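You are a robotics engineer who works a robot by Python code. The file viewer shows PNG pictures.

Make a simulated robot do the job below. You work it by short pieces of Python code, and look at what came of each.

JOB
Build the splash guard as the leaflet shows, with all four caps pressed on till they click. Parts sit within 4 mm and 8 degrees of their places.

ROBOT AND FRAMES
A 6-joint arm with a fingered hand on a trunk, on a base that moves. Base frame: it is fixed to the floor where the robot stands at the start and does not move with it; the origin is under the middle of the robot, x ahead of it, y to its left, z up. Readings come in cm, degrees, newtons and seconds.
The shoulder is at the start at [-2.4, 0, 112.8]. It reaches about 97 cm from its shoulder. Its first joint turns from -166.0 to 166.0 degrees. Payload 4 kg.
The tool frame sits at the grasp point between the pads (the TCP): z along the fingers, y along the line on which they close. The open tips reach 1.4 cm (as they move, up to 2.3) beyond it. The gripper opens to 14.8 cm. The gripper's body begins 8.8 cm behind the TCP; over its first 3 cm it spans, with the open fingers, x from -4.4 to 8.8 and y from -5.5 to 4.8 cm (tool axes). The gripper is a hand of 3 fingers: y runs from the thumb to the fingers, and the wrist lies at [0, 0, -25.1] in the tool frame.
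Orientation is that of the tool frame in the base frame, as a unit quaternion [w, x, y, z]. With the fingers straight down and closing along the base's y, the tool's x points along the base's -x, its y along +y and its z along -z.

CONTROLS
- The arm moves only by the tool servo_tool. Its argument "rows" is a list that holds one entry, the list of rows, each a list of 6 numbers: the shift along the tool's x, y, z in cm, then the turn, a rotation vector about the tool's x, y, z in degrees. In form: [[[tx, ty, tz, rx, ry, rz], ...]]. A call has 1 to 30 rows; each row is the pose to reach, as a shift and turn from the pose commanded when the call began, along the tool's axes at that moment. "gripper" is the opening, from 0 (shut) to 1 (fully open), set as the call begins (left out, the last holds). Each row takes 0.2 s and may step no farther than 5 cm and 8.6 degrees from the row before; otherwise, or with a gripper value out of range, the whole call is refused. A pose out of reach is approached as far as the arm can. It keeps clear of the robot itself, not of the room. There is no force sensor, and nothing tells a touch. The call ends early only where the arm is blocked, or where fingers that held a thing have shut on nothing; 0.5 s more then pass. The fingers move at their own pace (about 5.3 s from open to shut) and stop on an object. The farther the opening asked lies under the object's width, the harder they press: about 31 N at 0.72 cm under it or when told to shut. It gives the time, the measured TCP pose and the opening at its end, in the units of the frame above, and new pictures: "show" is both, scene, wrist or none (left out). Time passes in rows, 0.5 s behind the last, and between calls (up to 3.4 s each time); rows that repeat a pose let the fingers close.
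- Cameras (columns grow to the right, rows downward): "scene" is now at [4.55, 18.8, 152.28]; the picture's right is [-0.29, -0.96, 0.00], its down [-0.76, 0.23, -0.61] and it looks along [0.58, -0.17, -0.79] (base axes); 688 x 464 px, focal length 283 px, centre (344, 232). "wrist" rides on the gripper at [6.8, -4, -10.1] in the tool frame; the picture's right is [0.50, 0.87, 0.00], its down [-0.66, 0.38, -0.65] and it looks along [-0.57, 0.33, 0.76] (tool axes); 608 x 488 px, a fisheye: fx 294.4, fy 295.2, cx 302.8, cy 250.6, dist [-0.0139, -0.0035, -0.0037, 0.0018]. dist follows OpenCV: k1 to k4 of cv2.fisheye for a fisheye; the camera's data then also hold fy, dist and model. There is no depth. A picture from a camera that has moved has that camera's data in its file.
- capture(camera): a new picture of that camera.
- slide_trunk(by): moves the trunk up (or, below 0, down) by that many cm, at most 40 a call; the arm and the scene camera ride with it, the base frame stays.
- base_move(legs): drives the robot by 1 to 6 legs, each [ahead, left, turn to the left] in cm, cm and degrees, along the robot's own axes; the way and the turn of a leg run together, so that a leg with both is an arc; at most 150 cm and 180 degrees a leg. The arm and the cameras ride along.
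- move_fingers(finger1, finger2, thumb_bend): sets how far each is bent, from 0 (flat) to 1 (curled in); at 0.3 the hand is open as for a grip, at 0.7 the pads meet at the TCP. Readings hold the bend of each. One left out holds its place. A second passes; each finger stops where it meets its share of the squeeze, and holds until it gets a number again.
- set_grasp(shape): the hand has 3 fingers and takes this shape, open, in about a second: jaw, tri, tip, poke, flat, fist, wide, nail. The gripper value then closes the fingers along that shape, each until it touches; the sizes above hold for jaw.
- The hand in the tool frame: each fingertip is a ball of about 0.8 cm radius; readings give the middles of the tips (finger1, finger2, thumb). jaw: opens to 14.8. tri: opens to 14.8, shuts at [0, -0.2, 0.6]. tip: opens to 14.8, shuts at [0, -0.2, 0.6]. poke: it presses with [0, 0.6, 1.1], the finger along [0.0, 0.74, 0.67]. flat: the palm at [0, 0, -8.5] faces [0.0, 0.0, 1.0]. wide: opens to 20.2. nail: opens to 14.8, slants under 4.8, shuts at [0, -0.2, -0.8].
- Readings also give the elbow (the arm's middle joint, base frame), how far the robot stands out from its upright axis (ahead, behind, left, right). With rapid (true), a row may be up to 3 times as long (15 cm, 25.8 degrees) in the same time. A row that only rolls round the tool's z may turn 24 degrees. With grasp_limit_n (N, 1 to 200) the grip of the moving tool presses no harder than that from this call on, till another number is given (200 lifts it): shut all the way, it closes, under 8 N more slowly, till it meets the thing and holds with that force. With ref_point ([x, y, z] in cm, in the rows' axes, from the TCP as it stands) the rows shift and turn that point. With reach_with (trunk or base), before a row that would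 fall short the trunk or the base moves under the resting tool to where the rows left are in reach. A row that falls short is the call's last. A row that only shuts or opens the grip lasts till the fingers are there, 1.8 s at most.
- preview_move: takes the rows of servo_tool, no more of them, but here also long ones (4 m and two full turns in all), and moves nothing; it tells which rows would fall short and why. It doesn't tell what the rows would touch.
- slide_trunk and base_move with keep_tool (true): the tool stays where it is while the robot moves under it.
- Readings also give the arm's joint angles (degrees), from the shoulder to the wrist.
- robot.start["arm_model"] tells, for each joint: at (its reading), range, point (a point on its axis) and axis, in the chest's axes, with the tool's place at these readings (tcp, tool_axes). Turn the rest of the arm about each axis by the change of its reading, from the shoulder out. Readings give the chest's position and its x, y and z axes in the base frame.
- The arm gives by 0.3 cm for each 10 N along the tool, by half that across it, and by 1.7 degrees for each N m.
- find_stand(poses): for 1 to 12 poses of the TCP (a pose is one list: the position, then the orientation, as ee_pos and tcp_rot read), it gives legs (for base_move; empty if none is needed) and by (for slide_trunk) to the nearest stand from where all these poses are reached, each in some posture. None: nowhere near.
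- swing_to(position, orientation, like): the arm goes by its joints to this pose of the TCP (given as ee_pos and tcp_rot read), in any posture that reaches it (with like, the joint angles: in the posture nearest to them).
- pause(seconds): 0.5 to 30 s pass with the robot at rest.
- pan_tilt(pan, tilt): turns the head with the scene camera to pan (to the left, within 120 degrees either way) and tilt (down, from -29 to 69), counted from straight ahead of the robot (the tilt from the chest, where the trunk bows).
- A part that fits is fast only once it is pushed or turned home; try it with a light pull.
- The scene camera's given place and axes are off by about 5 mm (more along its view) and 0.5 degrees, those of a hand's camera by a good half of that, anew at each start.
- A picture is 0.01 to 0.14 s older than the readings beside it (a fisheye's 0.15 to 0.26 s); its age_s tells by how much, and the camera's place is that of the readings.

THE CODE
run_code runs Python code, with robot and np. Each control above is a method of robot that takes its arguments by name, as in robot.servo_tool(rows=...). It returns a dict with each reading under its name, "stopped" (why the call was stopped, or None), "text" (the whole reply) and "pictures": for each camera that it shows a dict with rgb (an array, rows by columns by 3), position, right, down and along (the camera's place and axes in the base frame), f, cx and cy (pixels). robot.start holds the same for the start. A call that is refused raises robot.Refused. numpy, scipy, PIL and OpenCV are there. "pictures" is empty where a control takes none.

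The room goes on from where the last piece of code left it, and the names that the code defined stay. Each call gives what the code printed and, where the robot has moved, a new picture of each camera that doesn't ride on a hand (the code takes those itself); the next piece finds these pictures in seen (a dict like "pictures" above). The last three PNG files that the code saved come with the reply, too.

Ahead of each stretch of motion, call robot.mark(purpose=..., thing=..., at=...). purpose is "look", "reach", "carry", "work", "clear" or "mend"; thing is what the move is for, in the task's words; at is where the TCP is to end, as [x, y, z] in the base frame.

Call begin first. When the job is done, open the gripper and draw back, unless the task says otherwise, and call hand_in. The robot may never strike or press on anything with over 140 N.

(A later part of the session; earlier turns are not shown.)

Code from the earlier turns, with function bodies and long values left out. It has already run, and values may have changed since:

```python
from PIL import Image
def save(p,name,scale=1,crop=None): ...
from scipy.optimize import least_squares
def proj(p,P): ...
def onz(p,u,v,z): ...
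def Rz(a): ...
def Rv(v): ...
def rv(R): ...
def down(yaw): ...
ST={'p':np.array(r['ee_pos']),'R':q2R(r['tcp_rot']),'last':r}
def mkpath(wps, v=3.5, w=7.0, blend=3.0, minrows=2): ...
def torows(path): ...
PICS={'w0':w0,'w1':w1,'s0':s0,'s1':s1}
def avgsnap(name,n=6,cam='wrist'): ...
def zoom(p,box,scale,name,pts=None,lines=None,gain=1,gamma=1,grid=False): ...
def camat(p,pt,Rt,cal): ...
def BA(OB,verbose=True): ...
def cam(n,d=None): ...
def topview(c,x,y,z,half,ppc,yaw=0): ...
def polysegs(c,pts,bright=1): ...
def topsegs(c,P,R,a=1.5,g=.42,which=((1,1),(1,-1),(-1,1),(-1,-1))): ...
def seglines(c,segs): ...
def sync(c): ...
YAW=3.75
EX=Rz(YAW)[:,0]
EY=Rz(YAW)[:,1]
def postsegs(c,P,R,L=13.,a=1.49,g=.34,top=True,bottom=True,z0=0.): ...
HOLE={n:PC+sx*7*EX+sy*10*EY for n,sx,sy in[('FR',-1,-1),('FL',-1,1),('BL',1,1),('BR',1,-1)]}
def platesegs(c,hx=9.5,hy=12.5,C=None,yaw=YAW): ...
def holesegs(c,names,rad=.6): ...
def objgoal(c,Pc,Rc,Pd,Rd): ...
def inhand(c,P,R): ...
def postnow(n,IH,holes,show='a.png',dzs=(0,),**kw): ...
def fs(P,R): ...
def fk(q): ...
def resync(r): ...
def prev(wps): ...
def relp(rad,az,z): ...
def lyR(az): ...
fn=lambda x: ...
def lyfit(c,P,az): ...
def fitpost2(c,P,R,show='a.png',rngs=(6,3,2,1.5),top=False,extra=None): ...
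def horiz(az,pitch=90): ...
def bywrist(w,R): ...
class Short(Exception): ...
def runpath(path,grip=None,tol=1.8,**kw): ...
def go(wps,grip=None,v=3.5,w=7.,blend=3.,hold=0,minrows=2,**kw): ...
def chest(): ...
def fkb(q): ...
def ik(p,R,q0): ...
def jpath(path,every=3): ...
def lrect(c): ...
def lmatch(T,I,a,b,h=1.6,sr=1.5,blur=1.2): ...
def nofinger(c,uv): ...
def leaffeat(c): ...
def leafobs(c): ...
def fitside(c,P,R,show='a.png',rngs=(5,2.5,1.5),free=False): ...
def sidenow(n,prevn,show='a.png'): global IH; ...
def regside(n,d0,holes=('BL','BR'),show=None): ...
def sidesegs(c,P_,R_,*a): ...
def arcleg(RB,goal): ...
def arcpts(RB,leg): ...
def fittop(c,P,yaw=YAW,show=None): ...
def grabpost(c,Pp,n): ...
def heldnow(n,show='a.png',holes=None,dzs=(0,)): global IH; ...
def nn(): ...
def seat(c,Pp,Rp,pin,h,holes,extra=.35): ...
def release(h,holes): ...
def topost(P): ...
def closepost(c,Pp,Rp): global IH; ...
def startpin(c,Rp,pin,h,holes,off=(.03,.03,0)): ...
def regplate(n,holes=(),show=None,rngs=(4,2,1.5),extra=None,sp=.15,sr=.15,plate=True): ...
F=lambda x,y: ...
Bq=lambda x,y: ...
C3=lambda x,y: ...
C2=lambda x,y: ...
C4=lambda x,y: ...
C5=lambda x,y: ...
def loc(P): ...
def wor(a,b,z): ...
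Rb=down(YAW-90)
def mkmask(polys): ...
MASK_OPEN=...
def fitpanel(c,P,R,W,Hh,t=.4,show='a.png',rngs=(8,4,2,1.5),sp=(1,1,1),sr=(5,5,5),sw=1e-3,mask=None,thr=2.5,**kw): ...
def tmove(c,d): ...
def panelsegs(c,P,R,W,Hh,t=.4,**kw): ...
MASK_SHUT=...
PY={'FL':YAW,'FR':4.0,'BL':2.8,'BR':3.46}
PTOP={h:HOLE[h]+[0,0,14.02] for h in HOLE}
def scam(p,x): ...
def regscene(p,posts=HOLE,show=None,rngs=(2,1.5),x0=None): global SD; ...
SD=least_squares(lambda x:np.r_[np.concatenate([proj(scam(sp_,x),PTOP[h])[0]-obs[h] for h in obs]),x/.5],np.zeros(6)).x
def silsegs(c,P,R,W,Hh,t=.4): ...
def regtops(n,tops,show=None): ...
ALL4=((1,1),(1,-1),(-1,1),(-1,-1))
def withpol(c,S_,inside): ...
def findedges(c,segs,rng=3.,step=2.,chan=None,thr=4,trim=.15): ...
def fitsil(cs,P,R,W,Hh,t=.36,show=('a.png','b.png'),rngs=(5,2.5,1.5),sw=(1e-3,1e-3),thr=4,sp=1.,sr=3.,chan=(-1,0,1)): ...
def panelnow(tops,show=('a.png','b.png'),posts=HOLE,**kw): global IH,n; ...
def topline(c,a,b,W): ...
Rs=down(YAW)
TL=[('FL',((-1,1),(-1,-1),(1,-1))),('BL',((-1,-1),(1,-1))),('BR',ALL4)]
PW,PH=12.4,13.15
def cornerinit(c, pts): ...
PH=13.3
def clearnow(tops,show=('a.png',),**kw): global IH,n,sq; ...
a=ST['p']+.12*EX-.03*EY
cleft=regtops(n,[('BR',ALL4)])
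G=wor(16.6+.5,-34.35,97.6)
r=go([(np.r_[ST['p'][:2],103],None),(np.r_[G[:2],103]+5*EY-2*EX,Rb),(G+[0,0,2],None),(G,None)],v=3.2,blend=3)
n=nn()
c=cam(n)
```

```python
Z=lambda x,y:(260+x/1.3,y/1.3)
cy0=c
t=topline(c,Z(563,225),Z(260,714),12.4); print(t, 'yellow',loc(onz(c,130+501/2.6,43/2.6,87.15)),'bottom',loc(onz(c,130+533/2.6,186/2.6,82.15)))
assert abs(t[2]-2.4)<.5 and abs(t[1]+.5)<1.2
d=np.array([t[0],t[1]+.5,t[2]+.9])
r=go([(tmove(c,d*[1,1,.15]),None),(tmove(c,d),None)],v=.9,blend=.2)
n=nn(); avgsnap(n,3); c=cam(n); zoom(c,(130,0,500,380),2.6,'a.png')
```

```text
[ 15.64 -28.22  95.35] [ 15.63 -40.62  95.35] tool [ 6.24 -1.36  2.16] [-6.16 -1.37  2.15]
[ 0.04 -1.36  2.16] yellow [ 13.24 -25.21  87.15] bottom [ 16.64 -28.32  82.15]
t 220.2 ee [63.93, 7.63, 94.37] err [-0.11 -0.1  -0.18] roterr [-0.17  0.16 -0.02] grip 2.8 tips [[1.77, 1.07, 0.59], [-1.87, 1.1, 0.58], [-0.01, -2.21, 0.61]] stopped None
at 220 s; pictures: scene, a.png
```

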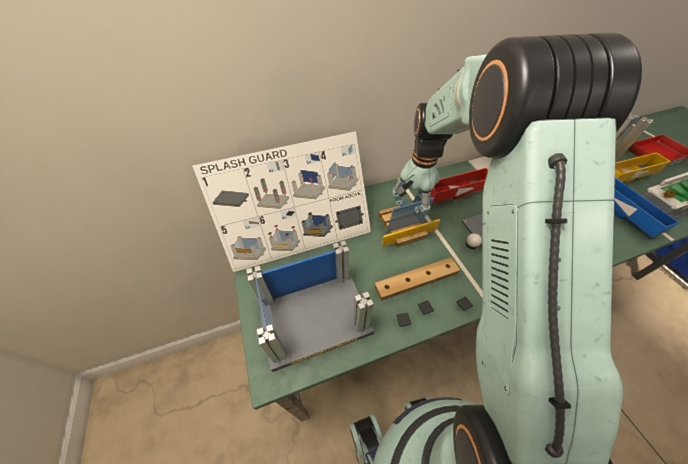

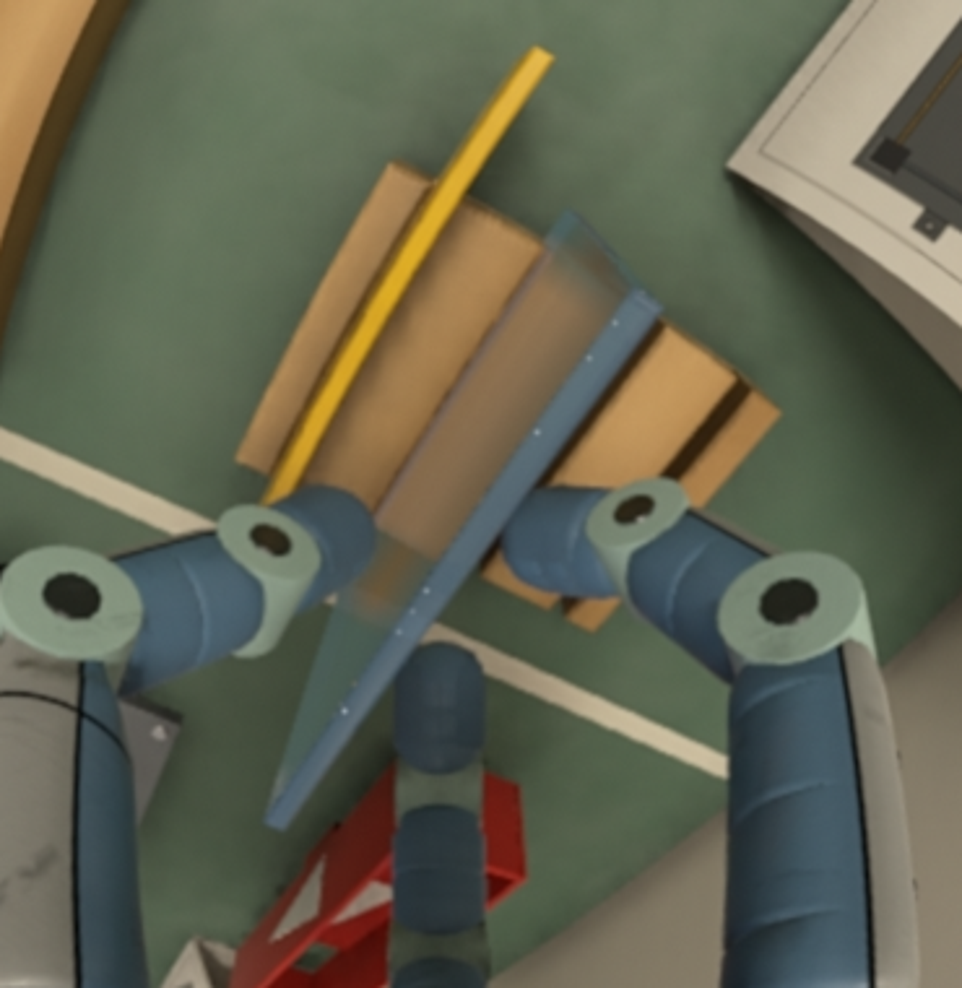

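```python
t=topline(c,Z(649,297),Z(273,828),12.4); print(t); assert abs(t[1]+.4)<.35
r=go([(tmove(c,[0,.95,0]),None)],v=.6)
r=runpath([(ST['p'],ST['R'])]*3,grip=0.,grasp_limit_n=12)
assert .3<r['grip_width']<.9
robot.mark(purpose='carry',thing='clear panel into the slots of the right posts',at=wor(0,-9.5,96.0).tolist())
p0=ST['p'].copy(); G=wor(-.1,-9.5,111.7)
r=go([(p0+[0,0,3],None)],v=1.2)
path=mkpath([(np.r_[p0[:2],106],None),(np.r_[p0[:2]+[-5,5],114],None),(np.r_[G[:2],114.3],Rs),(G,None)],2.8,6,3)
t=robot.preview_move(rows=[torows(path[1::2])])['text']; assert t.startswith('every'),t
r=runpath(path)
n=nn(); avgsnap(n,5); c=regplate(n); save(c,'a.png',2); sq=scam(avgsnap('s'+n,5,'scene'),SD)
```

```text
[ 15.63 -28.11  95.24] [ 15.64 -40.51  95.24] tool [ 6.23 -0.54 -0.83] [-6.17 -0.53 -0.82]
[ 0.03 -0.53 -0.83]
t 221.1 ee [65.07, 7.67, 94.42] err [ 0.08 -0.12 -0.13] roterr [-0.25  0.23 -0.02] grip 2.8 tips [[1.77, 1.07, 0.59], [-1.87, 1.1, 0.58], [-0.01, -2.21, 0.61]] stopped None
t 223.1 ee [65.04, 7.67, 94.37] err [ 0.05 -0.12 -0.18] roterr [-0.09  0.24 -0.02] grip 0.53 tips [[0.58, 0.56, 0.5], [-0.43, 0.4, 0.52], [0.03, -1.07, 0.59]] stopped None
t 224.3 ee [64.89, 7.55, 97.33] err [-0.1  -0.24 -0.22] roterr [-0.17  0.16 -0.02] grip 0.53 tips [[0.58, 0.56, 0.5], [-0.43, 0.4, 0.52], [0.03, -1.07, 0.59]] stopped None
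t 229.5 ee [46.18, 31.19, 111.59] err [ 0.05 -0.23 -0.11] roterr [ 0.12 -0.11 -0.08] grip 0.49 tips [[0.58, 0.56, 0.5], [-0.49, 0.48, 0.54], [0.03, -1.07, 0.59]] stopped None
reg [ 0.   -0.06  0.26  0.09  0.1   0.14] leaf 13 rms 0.27 tcp [ 46.16  31.18 111.91]
at 230 s; pictures: scene, a.png
```

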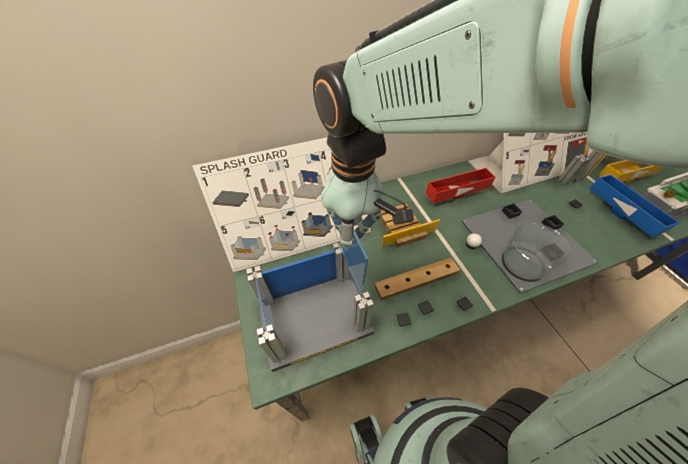

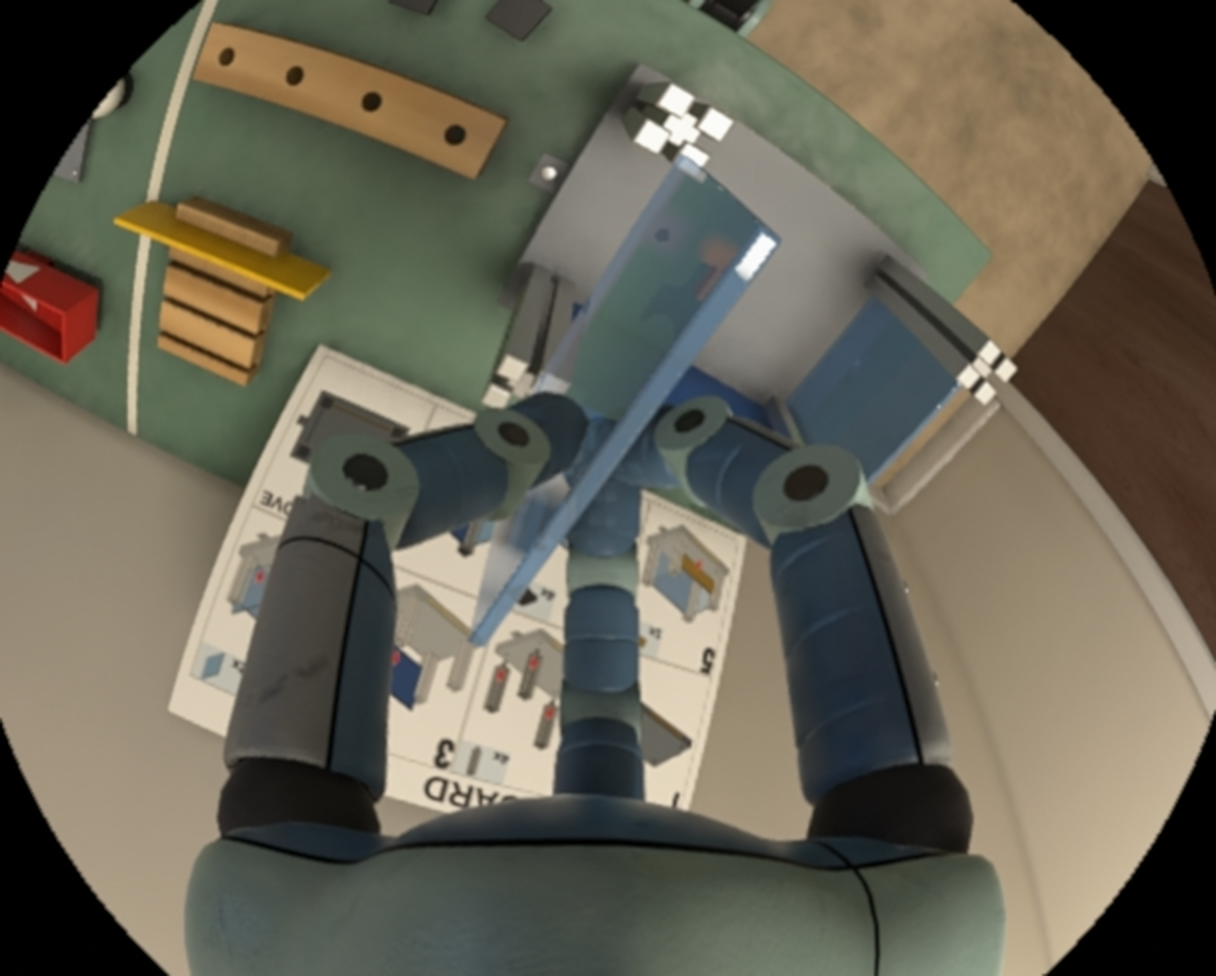

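```python
TR=[('FR',((-1,1),(-1,-1),(1,-1))),('BR',((-1,-1),(1,-1))),('FL',ALL4)]
c=regtops(n,TR); c['mask']=MASK_SHUT
for h in('FR','BR'):
    x=fittop(c,PTOP[h]); print(h,loc(x[:3]))
P1,R1=cornerinit(c,[(770,232),(477,644),(684,152)])
Pp,Rp=fitsil([c],P1,R1,PW,PH,thr=2.5,rngs=(3,2,1.5),show=('c.png',)); IH=inhand(c,Pp,Rp)
assert abs(IH[0][2]+1.3)<.35
r=go([objgoal(c,Pp+Rp[:,2]*PH,Rp,wor(-.1,-10.0,98.55),Rs)],v=.6,w=1)
c,Pp,Rp,bot=clearnow(TR)
Image.fromarray(np.hstack([topview(c,*wor(-6.2,-10,bot[2]),2.5,100,YAW),topview(c,*wor(6.2,-10,bot[2]),2.5,100,YAW)])).save('c.png')
```

```text
reg [ 0.05 -0.07  0.27  0.08  0.17  0.16] leaf 13 rms 0.30 tcp [ 46.2   31.17 111.92]
top [39.27 30.47 97.93  4.05] rms 0.32
FR [ -7.01 -10.    97.93]
top [53.23 31.4  97.99  4.5 ] rms 0.22
BR [ 6.98 -9.98 97.99]
[ 0.09 -0.35 -0.97 -1.92 -0.4  -0.34]
sil [-0.01 -0.04 -0.27  0.17 -0.18  0.29  0.   -0.  ] rms 0.22 [array([41, 72, 19, 12])] 
   in tool [ 0.09 -0.4  -1.23] [-1.75 -0.58 -0.05]
   corners [-6.24 -9.71 99.82] [ 6.16 -9.7  99.91] top [ -0.13 -10.15 113.15]
t 230.7 ee [46.14, 31.37, 110.29] err [-0.01 -0.16 -0.09] roterr [ 0.22  0.36 -0.13] grip 0.49 tips [[0.58, 0.56, 0.5], [-0.49, 0.48, 0.54], [0.03, -1.07, 0.59]] stopped None
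reg [ 0.04 -0.07  0.01  0.1   0.08  0.1 ] leaf 11 rms 0.30 tcp [ 46.18  31.31 110.32]
sil [-0.01  0.    0.02 -0.06 -0.12  0.02  0.   -0.  ] rms 0.25 [array([43, 74, 18,  8])] 
   in tool [ 0.08 -0.4  -1.21] [-1.81 -0.7  -0.03]
   corners [-6.36 -9.93 98.26] [ 6.04 -9.93 98.23] top [ -0.12  -9.97 111.54]
at 231 s; pictures: scene, a.png, b.png, c.png
```

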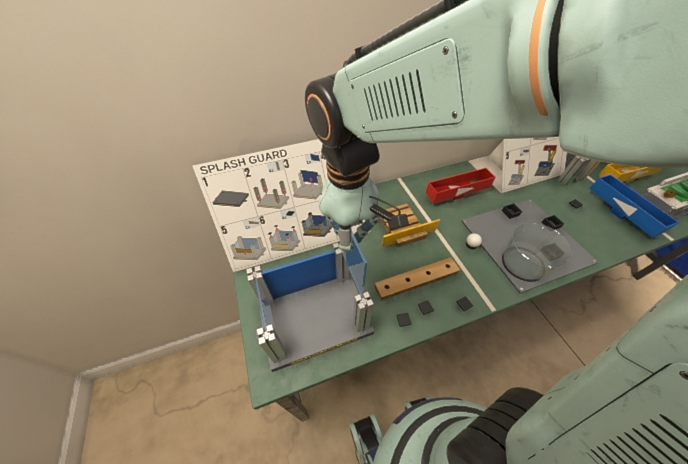

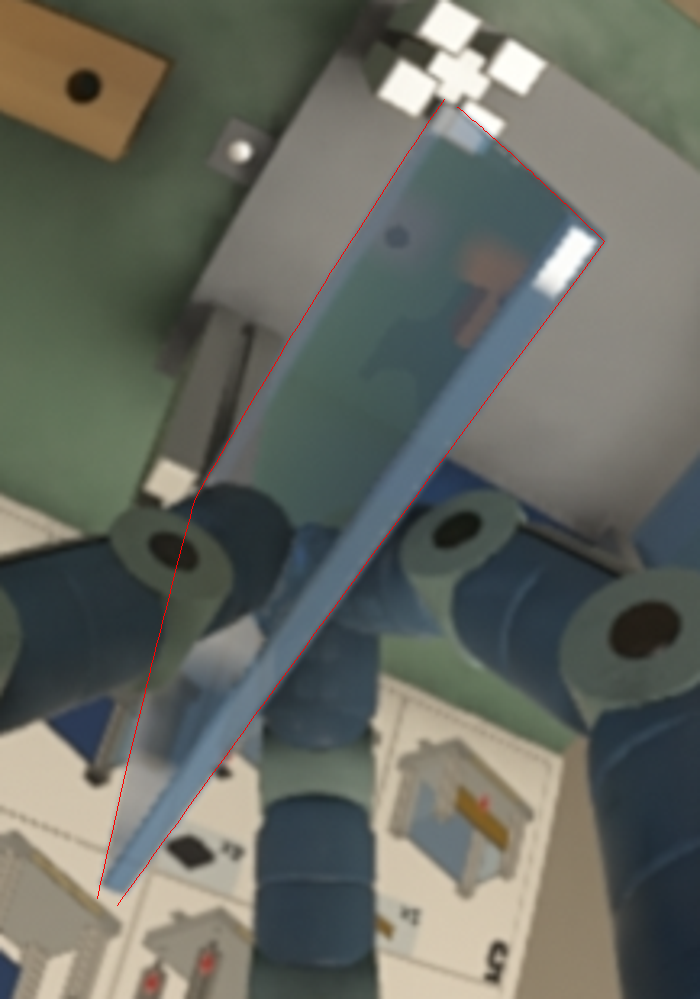

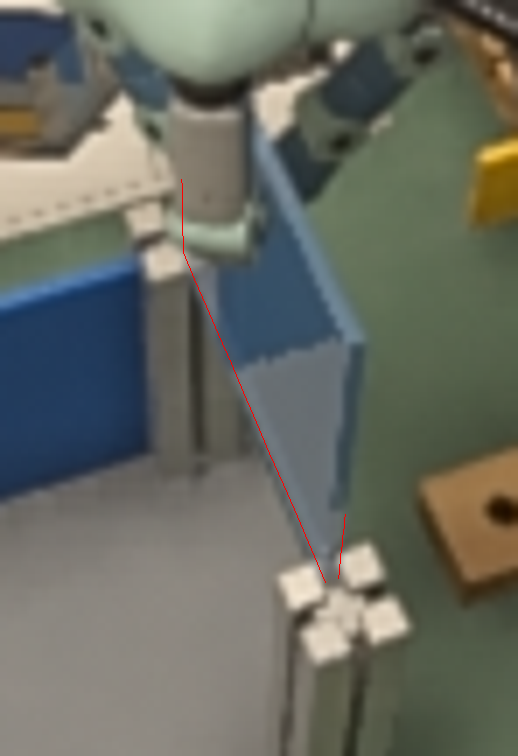

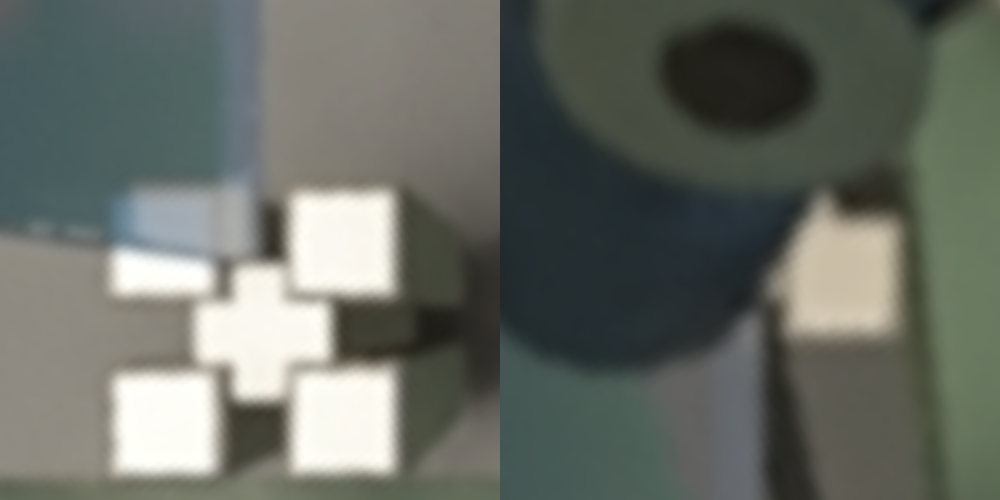

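```python
IH0=IH
a=ST['p']+.03*EX-.1*EY; R_=ST['R']
r=runpath([(a,R_),(a-[0,0,.2],R_),(a-[0,0,.5],R_),(a-[0,0,.85],R_),(a-[0,0,1.2],R_),(a-[0,0,1.4],R_)])
c,Pp,Rp,bot=clearnow(TR); print(IH[0]-IH0[0],rv(IH[1]@IH0[1].T))
```

```text
t 232.3 ee [46.04, 31.34, 108.9] err [-0.14 -0.09 -0.08] roterr [ 0.22  0.25 -0.01] grip 0.53 tips [[0.58, 0.56, 0.5], [-0.5, 0.36, 0.57], [0.03, -1.07, 0.59]] stopped None
reg [ 0.04 -0.16 -0.01  0.07  0.03  0.02] leaf 9 rms 0.29 tcp [ 46.17  31.23 108.9 ]
sil [ 0.04  0.    0.02 -0.13 -0.6   0.07  0.   -0.  ] rms 0.24 [array([43, 75, 15,  6])] 
   in tool [ 0.11 -0.4  -1.19] [-1.94 -1.29  0.05]
   corners [-6.25 -9.97 96.75] [  6.15 -10.    96.86] top [ -0.17 -10.05 110.1 ]
[0.04 0.   0.02] [-0.13 -0.59  0.09]
at 232 s; pictures: scene, a.png, b.png
```

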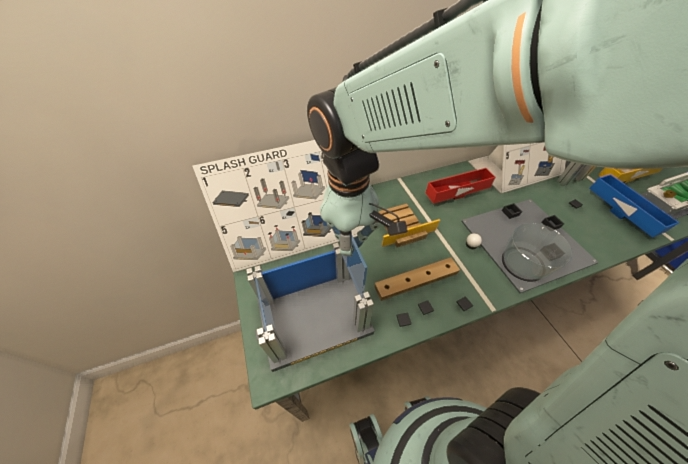

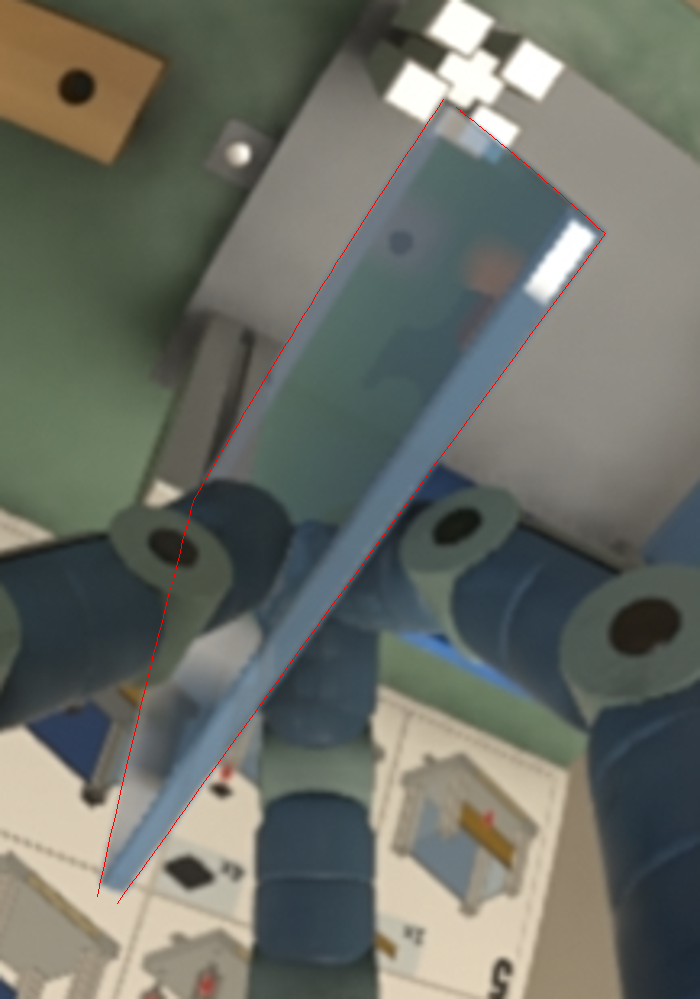

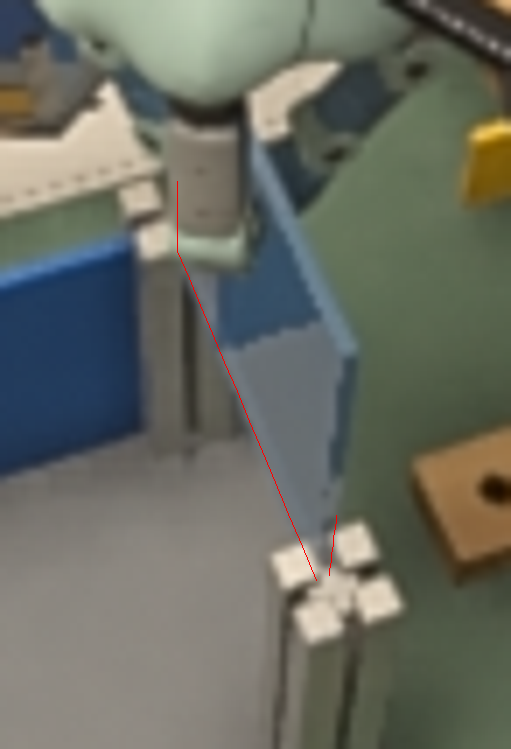

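```python
a=ST['p']+.14*EX+.04*EY
r=go([(a-[0,0,1.5],None),(a-[0,0,12.95],None)],v=1.1,blend=.5)
assert r['ee_pos'][2]-ST['p'][2]<.55
robot.mark(purpose='clear',thing='right clear panel',at=(ST['p']+[0,0,6]).tolist())
r=runpath([(ST['p'],ST['R'])],grip=.18)
n=nn(); avgsnap(n,3); cright=regtops(n,[('FL',ALL4)]); save(cright,'b.png',2)
G=wor(13.25+.45,-34.4,90.0)
robot.mark(purpose='reach',thing='yellow front strip',at=[G[0],G[1],86.3])
r=go([(np.r_[ST['p'][:2],103],None),(wor(8,-24,103),down(YAW-55)),(G+[0,0,3],Rb),(G,None)],v=3.2,blend=3)
n=nn(); avgsnap(n,3); c=cam(n); zoom(c,(130,0,500,380),2.6,'a.png')
```

```text
t 235.3 ee [46.22, 31.43, 96.09] err [-0.1  -0.05  0.06] roterr [ 0.   -0.11 -0.24] grip 0.54 tips [[0.58, 0.36, 0.54], [-0.5, 0.36, 0.57], [0.03, -1.07, 0.59]] stopped None
t 236.6 ee [46.35, 31.58, 95.92] err [ 0.03  0.1  -0.11] roterr [-0.    0.01 -0.01] grip 2.64 tips [[1.73, 1.06, 0.62], [-1.8, 1.07, 0.62], [-0.05, -2.21, 0.53]] stopped None
reg [ 0.05 -0.04 -0.09 -0.13  0.12  0.01] leaf 3 rms 0.26 tcp [46.33 31.45 95.89]
t 240.6 ee [61.36, 7.4, 89.71] err [-0.17 -0.07 -0.29] roterr [ 0.24  0.25 -0.1 ] grip 2.59 tips [[1.73, 1.06, 0.62], [-1.8, 1.07, 0.62], [0.07, -2.05, 0.56]] stopped None
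at 241 s; pictures: scene, b.png, a.png
```

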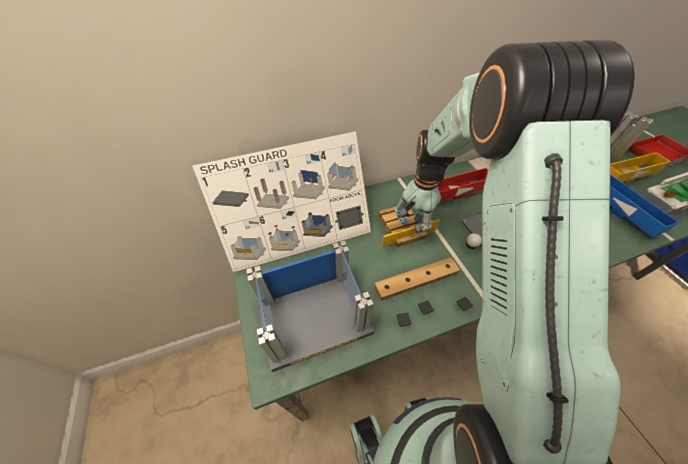

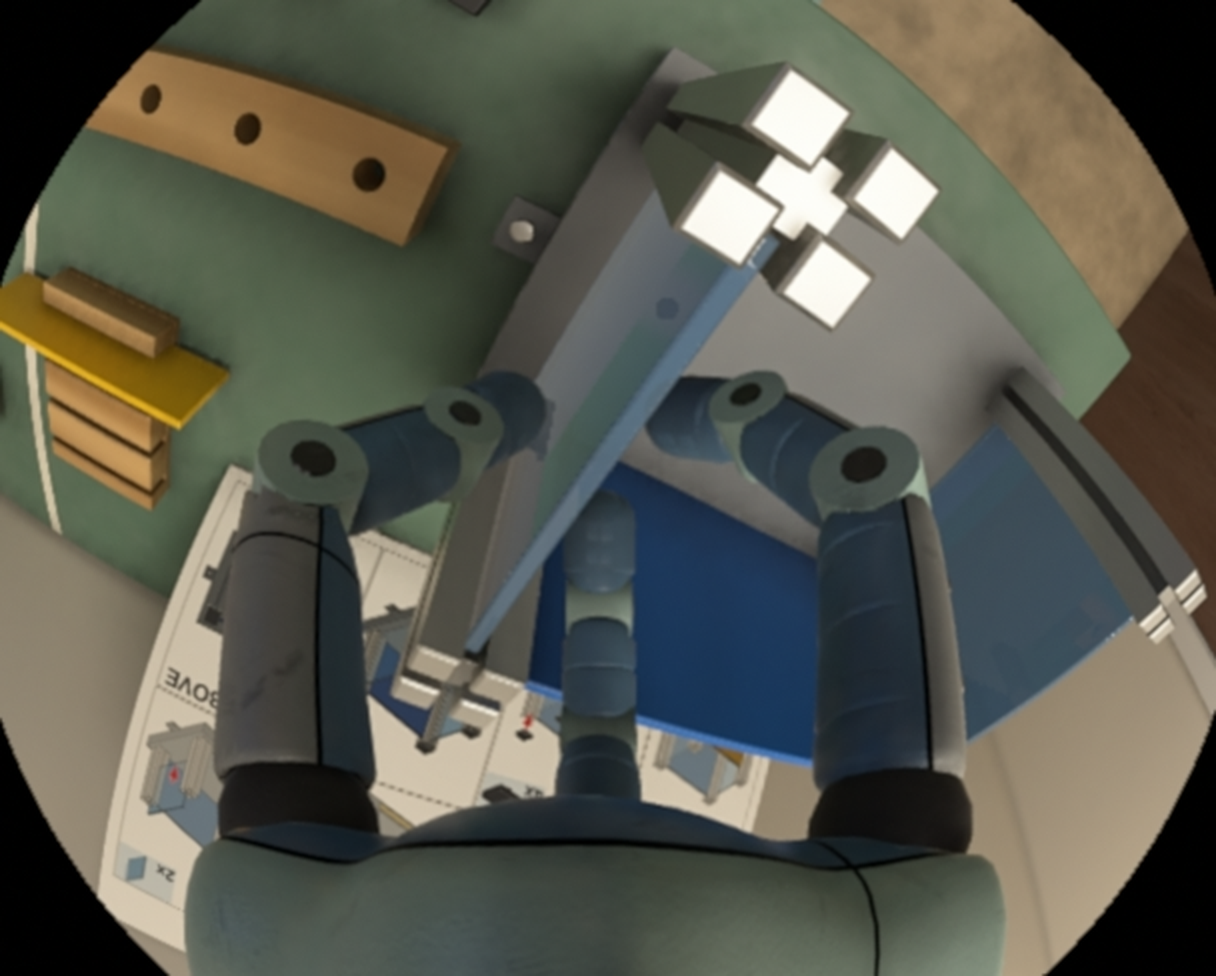

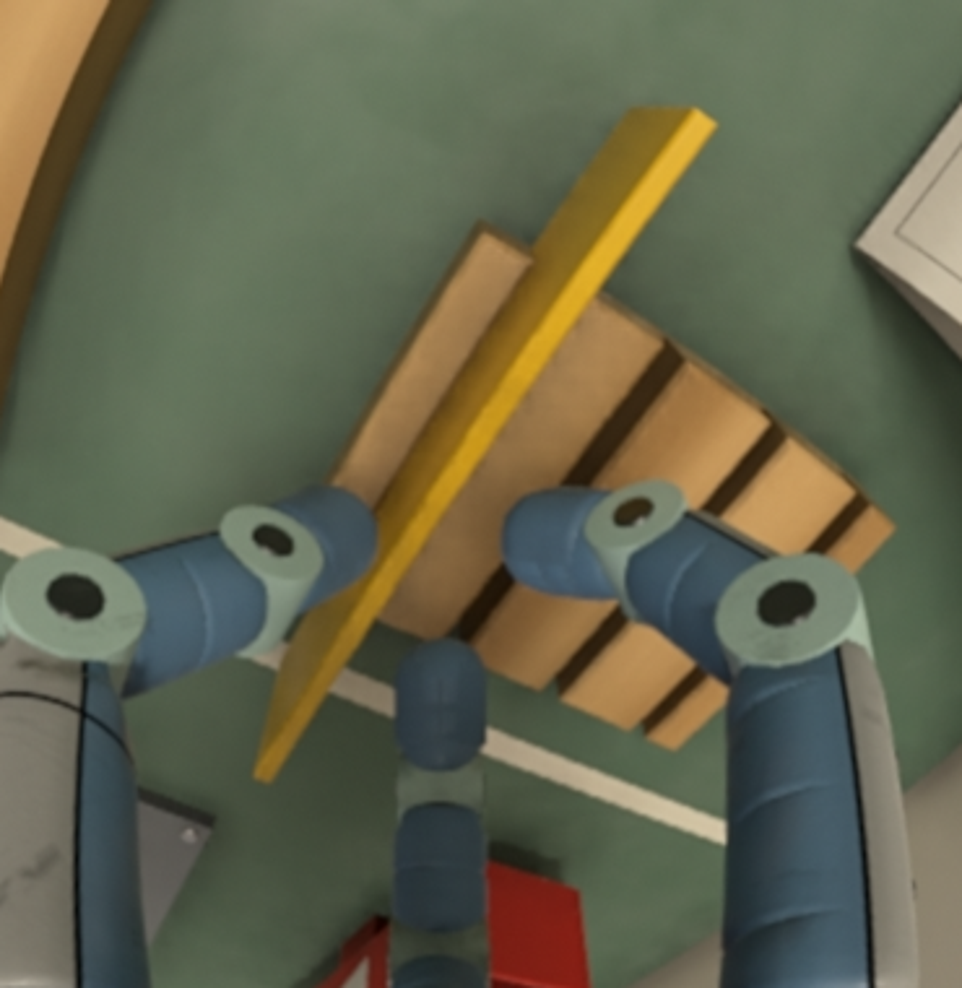

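```python
t=topline(c,Z(707,115),Z(262,780),18.4); print(t)
assert abs(t[2]-2.6)<.5 and abs(t[1]+.5)<.8
d=np.array([t[0]-1.0,t[1]+.45,t[2]+.75])
r=go([(tmove(c,d*[1,1,.15]),None),(tmove(c,d),None)],v=.9,blend=.2)
n=nn(); avgsnap(n,3); c=cam(n); c['mask']=MASK_OPEN
Pp,Rp=fitpanel(c,c['tp']+c['tR']@[1,-.45,-.8],c['tR'],18.4,5,mask=MASK_OPEN,bottom=False,vmax=.6,rngs=(6,3,1.5))
```

```text
[ 13.24 -25.09  87.09] [ 13.23 -43.49  87.09] tool [ 9.29 -0.36  2.77] [-9.11 -0.34  2.68]
[ 0.09 -0.35  2.73]
t 242.3 ee [61.66, 6.48, 86.47] err [-0.02 -0.1  -0.05] roterr [ 0.24  0.09 -0.1 ] grip 2.59 tips [[1.73, 1.06, 0.62], [-1.8, 1.07, 0.62], [0.07, -2.05, 0.56]] stopped None
panel [-0.6  -0.13 -0.81 -7.02  5.62 -1.85 -0.   -0.    0.  ] sd [0.01 0.01 0.02 0.27 0.18 0.05] rms 0.29 [143 174   7   3  11   5   7   3   7   3   7   3   7   3   7   3   7   3] 
   in tool [ 0.4  -0.58 -1.61] [-7.02  5.62 -1.85]
at 242 s; pictures: scene, a.png
```

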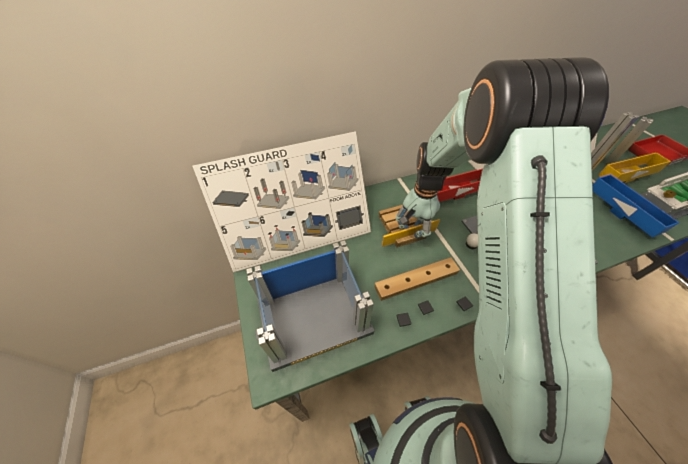

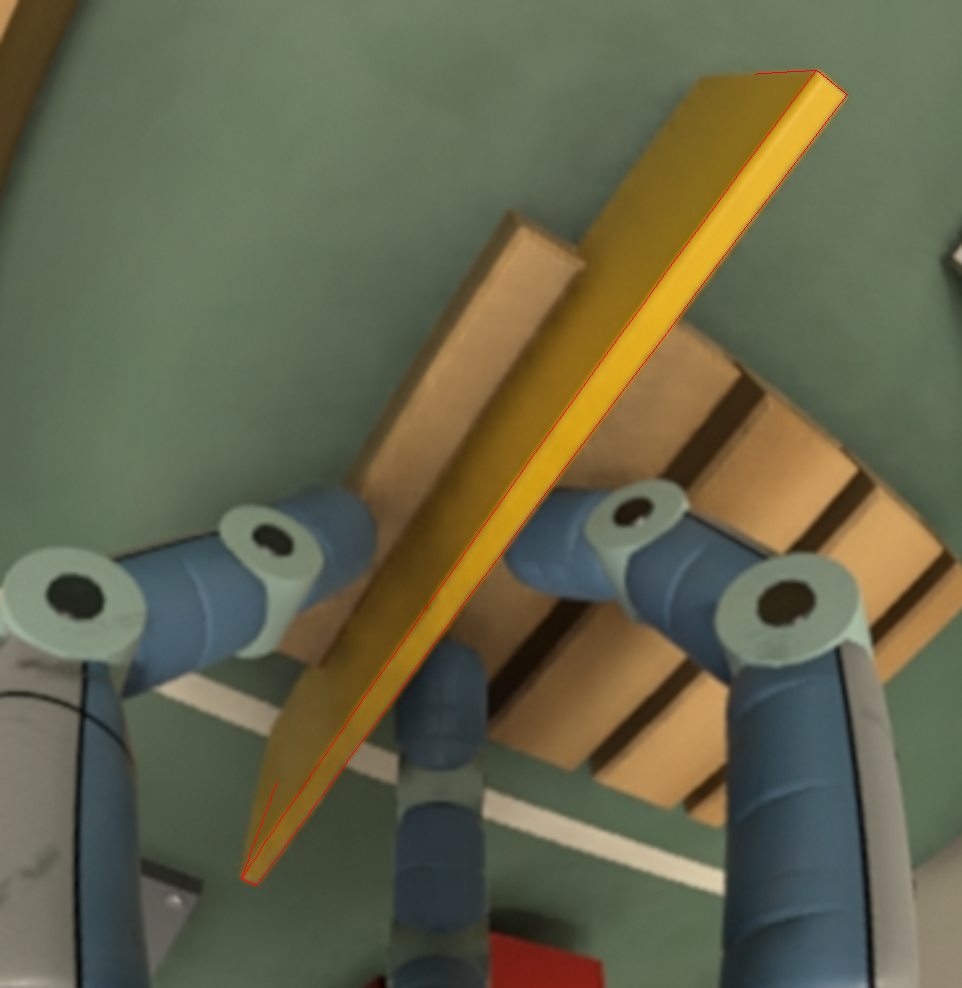

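```python
t=topline(c,Z(833,82),Z(250,881),18.4); print(t); assert abs(t[1]+.4)<.35
r=go([(tmove(c,[0,t[1]+.38,0]),None)],grip=0.,hold=4,grasp_limit_n=12)
assert .3<r['grip_width']<.9
robot.mark(purpose='carry',thing='yellow strip into the slots of the front posts',at=wor(-6.6,-1,88.2).tolist())
p0=ST['p'].copy(); G=wor(-6.65,-1.1,104.0)
r=go([(p0+[0,0,3],None)],v=1.2)
path=mkpath([(np.r_[p0[:2],97],None),(np.r_[p0[:2]+[-8,4],106.5],None),(np.r_[G[:2],106.5],Rb),(G,None)],3,6,3)
t=robot.preview_move(rows=[torows(path[1::2])])['text']; assert t.startswith('every'),t
r=runpath(path)
n=nn(); avgsnap(n,5); c=regplate(n); save(c,'a.png',2); sq=scam(avgsnap('s'+n,5,'scene'),SD)
```

```text
[ 13.4  -25.25  87.41] [ 13.42 -43.65  87.41] tool [10.11 -0.34 -0.91] [-8.29 -0.32 -0.98]
[ 0.91 -0.33 -0.94]
t 244.6 ee [61.67, 6.45, 86.44] err [-0.06 -0.14 -0.08] roterr [ 0.24  0.09 -0.1 ] grip 0.44 tips [[0.7, 0.46, 0.46], [-0.6, 0.36, 0.48], [-0.02, -1.08, 0.62]] stopped None
t 245.7 ee [61.56, 6.42, 89.36] err [-0.17 -0.17 -0.16] roterr [ 0.24  0.09 -0.1 ] grip 0.4 tips [[0.67, 0.44, 0.43], [-0.6, 0.36, 0.48], [-0.02, -1.08, 0.62]] stopped None
t 250.1 ee [38.96, 39.36, 103.82] err [-0.09 -0.01 -0.18] roterr [ 0.24  0.09 -0.1 ] grip 0.39 tips [[0.68, 0.4, 0.5], [-0.58, 0.41, 0.57], [-0.01, -1.2, 0.6]] stopped None
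reg [ 0.19 -0.    0.19 -0.02 -0.22  0.34] leaf 25 rms 0.36 tcp [ 39.2   39.35 104.1 ]
at 250 s; pictures: scene, a.png
```

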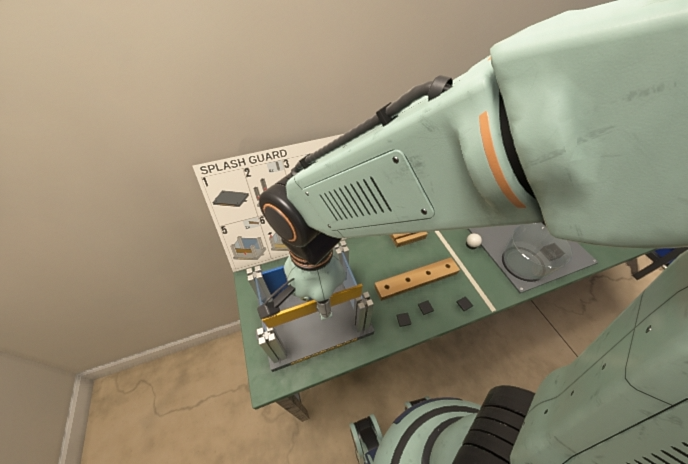

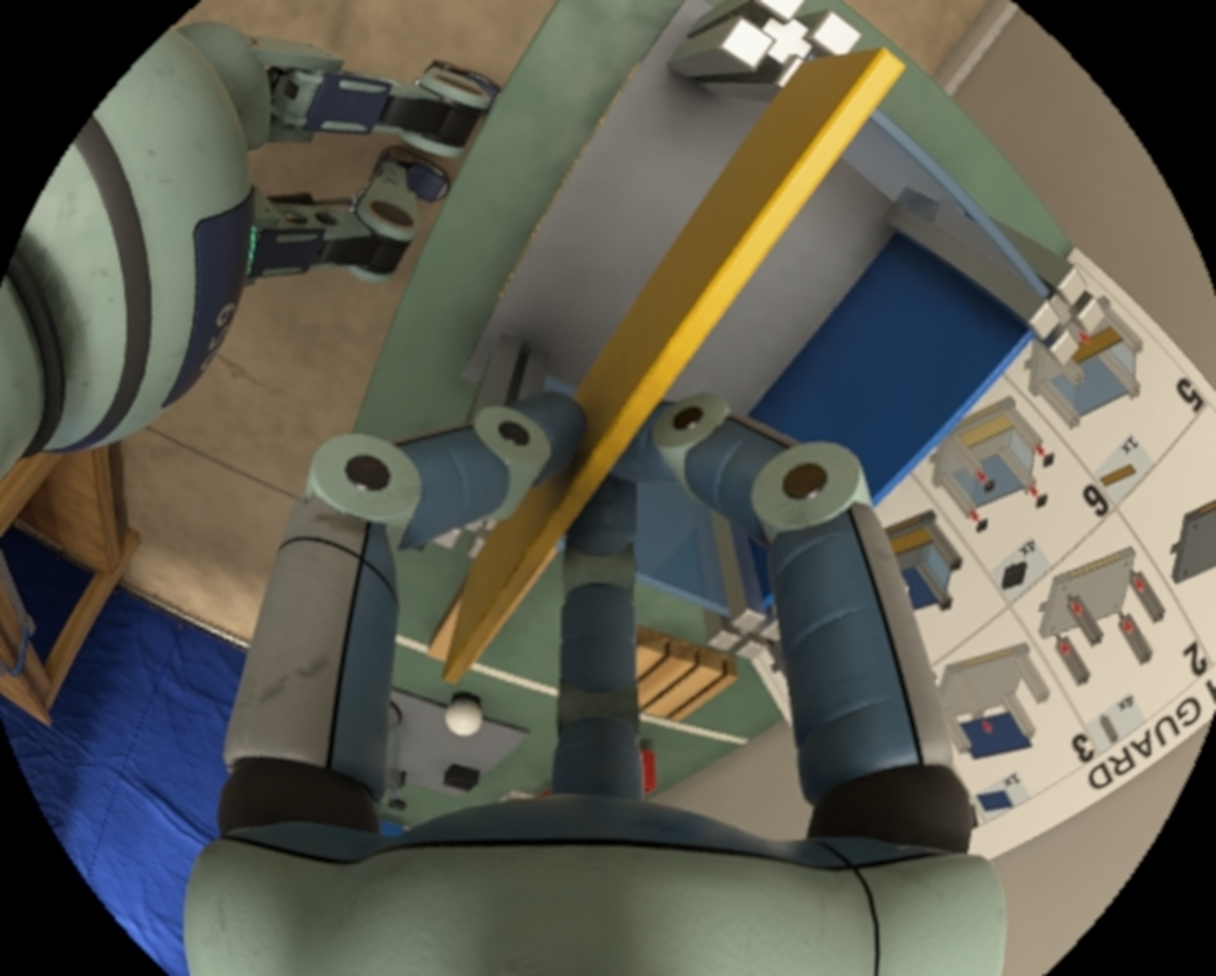

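```python
PW,PH=18.4,5.25; YCH=(1,0,-1)
def regtops(n,tops,show=None,slots=()):
    def ex(c):
        S_=sum([topsegs(c,PTOP[h],Rz(PY[h]),1.47,.35,w) for h,w in tops],[])
        for h,d in slots:
            d=np.array(d,float); t=np.array([-d[1],d[0],0]); T=lambda s,z:HOLE[h]+Rz(PY[h])@(1.5*d+s*.3*t)+[0,0,z]
            q=polysegs(c,[T(1,.5),T(1,5),T(-1,5),T(-1,.5)],-1); S_+=[q[0],q[2]]*2
        return S_
    return regplate(n,show=show,extra=ex)
TF=[('FL',((-1,-1),(1,1),(-1,1))),('BL',ALL4)]; SF=[('FR',(0,1,0))]
c=regtops(n,TF,slots=SF); c['mask']=MASK_SHUT
for h in('FL','BL'):
    x=fittop(c,PTOP[h]); print(h,loc(x[:3]))
sq=regscene(PICS['s'+n],['FL','FR','BL'])
def cornerinit(c,pts,x0=(0,-.4,-.9)):
    def f(x):
        R=c['tR']@Rv(x[3:]);P=c['tp']+c['tR']@x[:3]
        return np.r_[(proj(c,[P+R@[PW/2,0,0],P+R@[-PW/2,0,0],P+R@[PW/2,-.15,PH-.25]])-np.array(pts)/2).ravel(),x[3:]/3,(x[:3]-x0)/.5]
    x=least_squares(f,[*x0,0,0,0]).x; print(x); return c['tp']+c['tR']@x[:3],c['tR']@Rv(x[3:])
P1,R1=cornerinit(c,[(895,57),(450,682),(807,59)],(.9,-.35,-.95))
P1,R1=fitsil([c],P1,R1,PW,PH,chan=YCH,rngs=(3,2,1.5),show=None)
Pp,Rp=fitsil([c,sq],P1,R1,PW,PH,chan=YCH,rngs=(3,2,1.5),sw=(1e-3,.15)); IH=inhand(c,Pp,Rp)
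zoom(c,(190,140,310,300),6,'c.png',lines=seglines(c,postsegs(c,PTOP['FR'],Rz(PY['FR']),14,1.5,.3)))
```

```text
reg [ 0.24  0.14  0.24 -0.11 -0.11  0.12] leaf 25 rms 0.36 tcp [ 39.24  39.49 104.15]
top [38.04 50.44 97.92  4.34] rms 0.38
FL [-6.93 10.01 97.91]
top [51.97 51.33 98.01  4.26] rms 0.35
BL [ 7.03  9.99 98.  ]
scene [-0.02 -1.04 -0.5   0.22 -0.65  0.25] rms 0.27
[ 0.75 -0.5  -1.25 -3.47  1.3  -1.02]
sil [ 0.27  0.04  0.    0.93 -2.92  0.96  0.   -0.  ] rms 0.27 [array([ 61, 108,  14,   9])] 
   in tool [ 1.03 -0.46 -1.25] [-2.56 -1.6   0.01]
   corners [-6.68  9.09 99.92] [ -6.67  -9.3  100.4 ] top [ -6.91   0.03 105.4 ]
sil [ 0.07  0.02  0.07 -0.05 -0.33  0.11  0.    0.1 ] rms 0.28 [array([ 59, 108,  14,  10]), array([26,  2,  2])] 
   in tool [ 1.1  -0.43 -1.18] [-2.61 -1.93  0.13]
   corners [-6.63  9.12 99.69] [ -6.65  -9.27 100.28] top [ -6.88   0.1  105.33]
at 250 s; pictures: a.png, b.png, c.png
```

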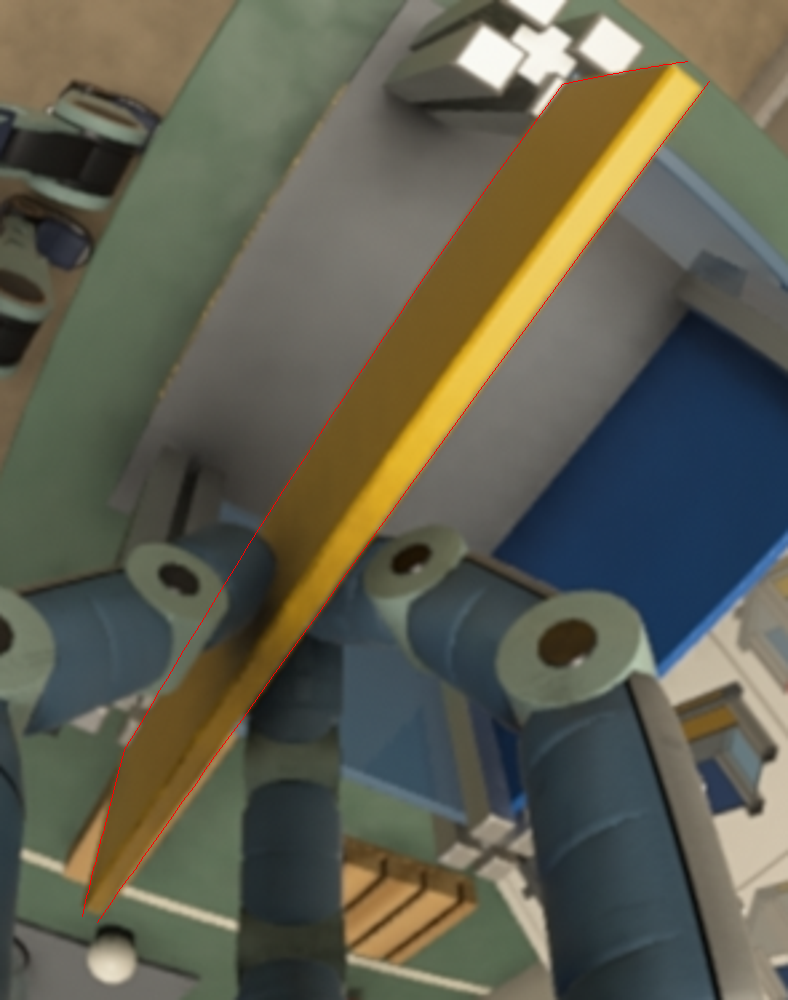

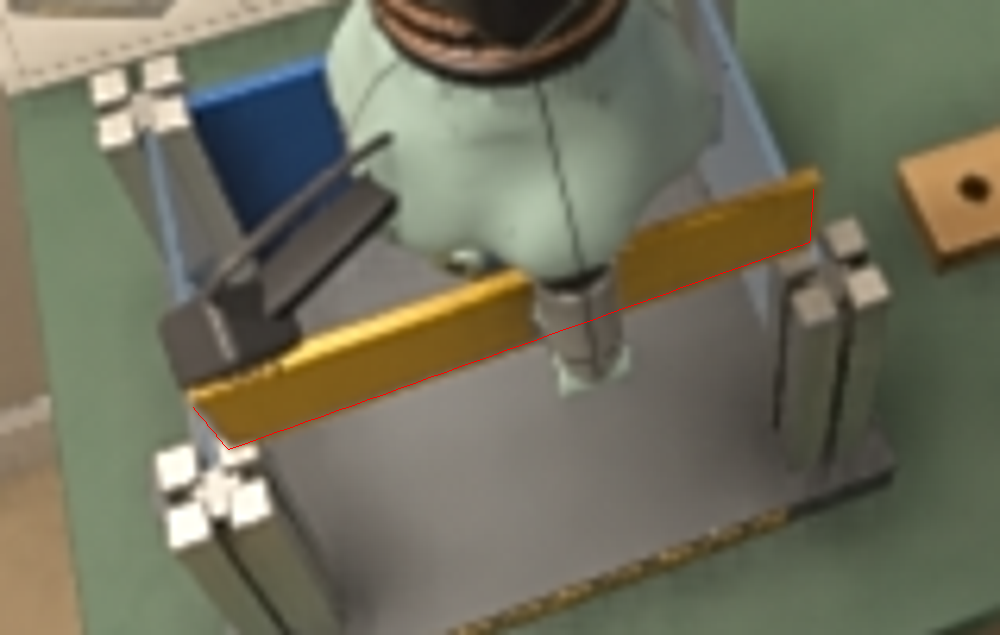

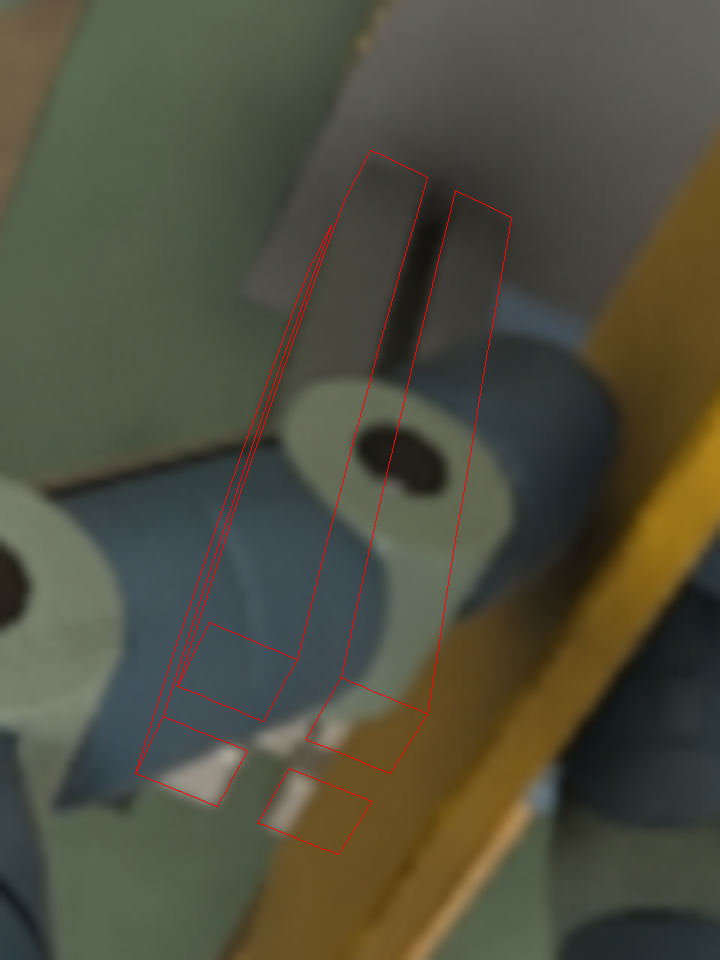

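```python
PH=5.3
def yellownow(show=('a.png','b.png')):
    global IH,n,sq
    n=nn(); avgsnap(n,4); c=regtops(n,TF,slots=SF); c['mask']=MASK_SHUT
    sq=regscene(avgsnap('s'+n,4,'scene'),['FL','FR','BL'])
    P,R=fitsil([c,sq],c['tp']+c['tR']@IH[0],c['tR']@IH[1],PW,PH,show=show,chan=YCH,rngs=(4,2,1.5)); IH=inhand(c,P,R); bot=P+R[:,2]*PH
    Image.fromarray(np.hstack([topview(c,*wor(-7,9.2,bot[2]),2.5,100,YAW),topview(c,*wor(-7,-9.2,bot[2]),2.5,100,YAW)])).save('c.png')
    x=fittop(c,PTOP['FL']); print('FL',loc(x[:3]))
    return c,P,R,bot
r=go([objgoal(c,Pp+Rp[:,2]*PH,Rp,wor(-6.97,0,98.55),Rb)],v=.6,w=1)
c,Pp,Rp,bot=yellownow()
```

```text
t 251.4 ee [38.93, 39.19, 102.26] err [ 0.02 -0.11 -0.21] roterr [-0.21 -0.15 -0.14] grip 0.39 tips [[0.68, 0.4, 0.5], [-0.58, 0.41, 0.57], [-0.01, -1.2, 0.6]] stopped None
reg [ 0.16  0.12  0.12 -0.01 -0.23  0.17] leaf 24 rms 0.34 tcp [ 39.11  39.29 102.46]
scene [-0.04 -1.04 -0.53  0.23 -0.68  0.25] rms 0.26
sil [-0.12 -0.06 -0.15 -0.23  0.57 -0.08  0.    0.  ] rms 0.17 [array([60, 92, 14, 16]), array([25,  2,  2])] 
   in tool [ 0.98 -0.5  -1.33] [-2.83 -1.36  0.04]
   corners [-7.01  8.98 98.57] [-6.98 -9.42 98.5 ] top [ -7.05  -0.24 103.83]
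top [38.02 50.41 97.94  2.61] rms 0.40
FL [-6.95  9.99 97.94]
at 251 s; pictures: scene, a.png, b.png, c.png
```

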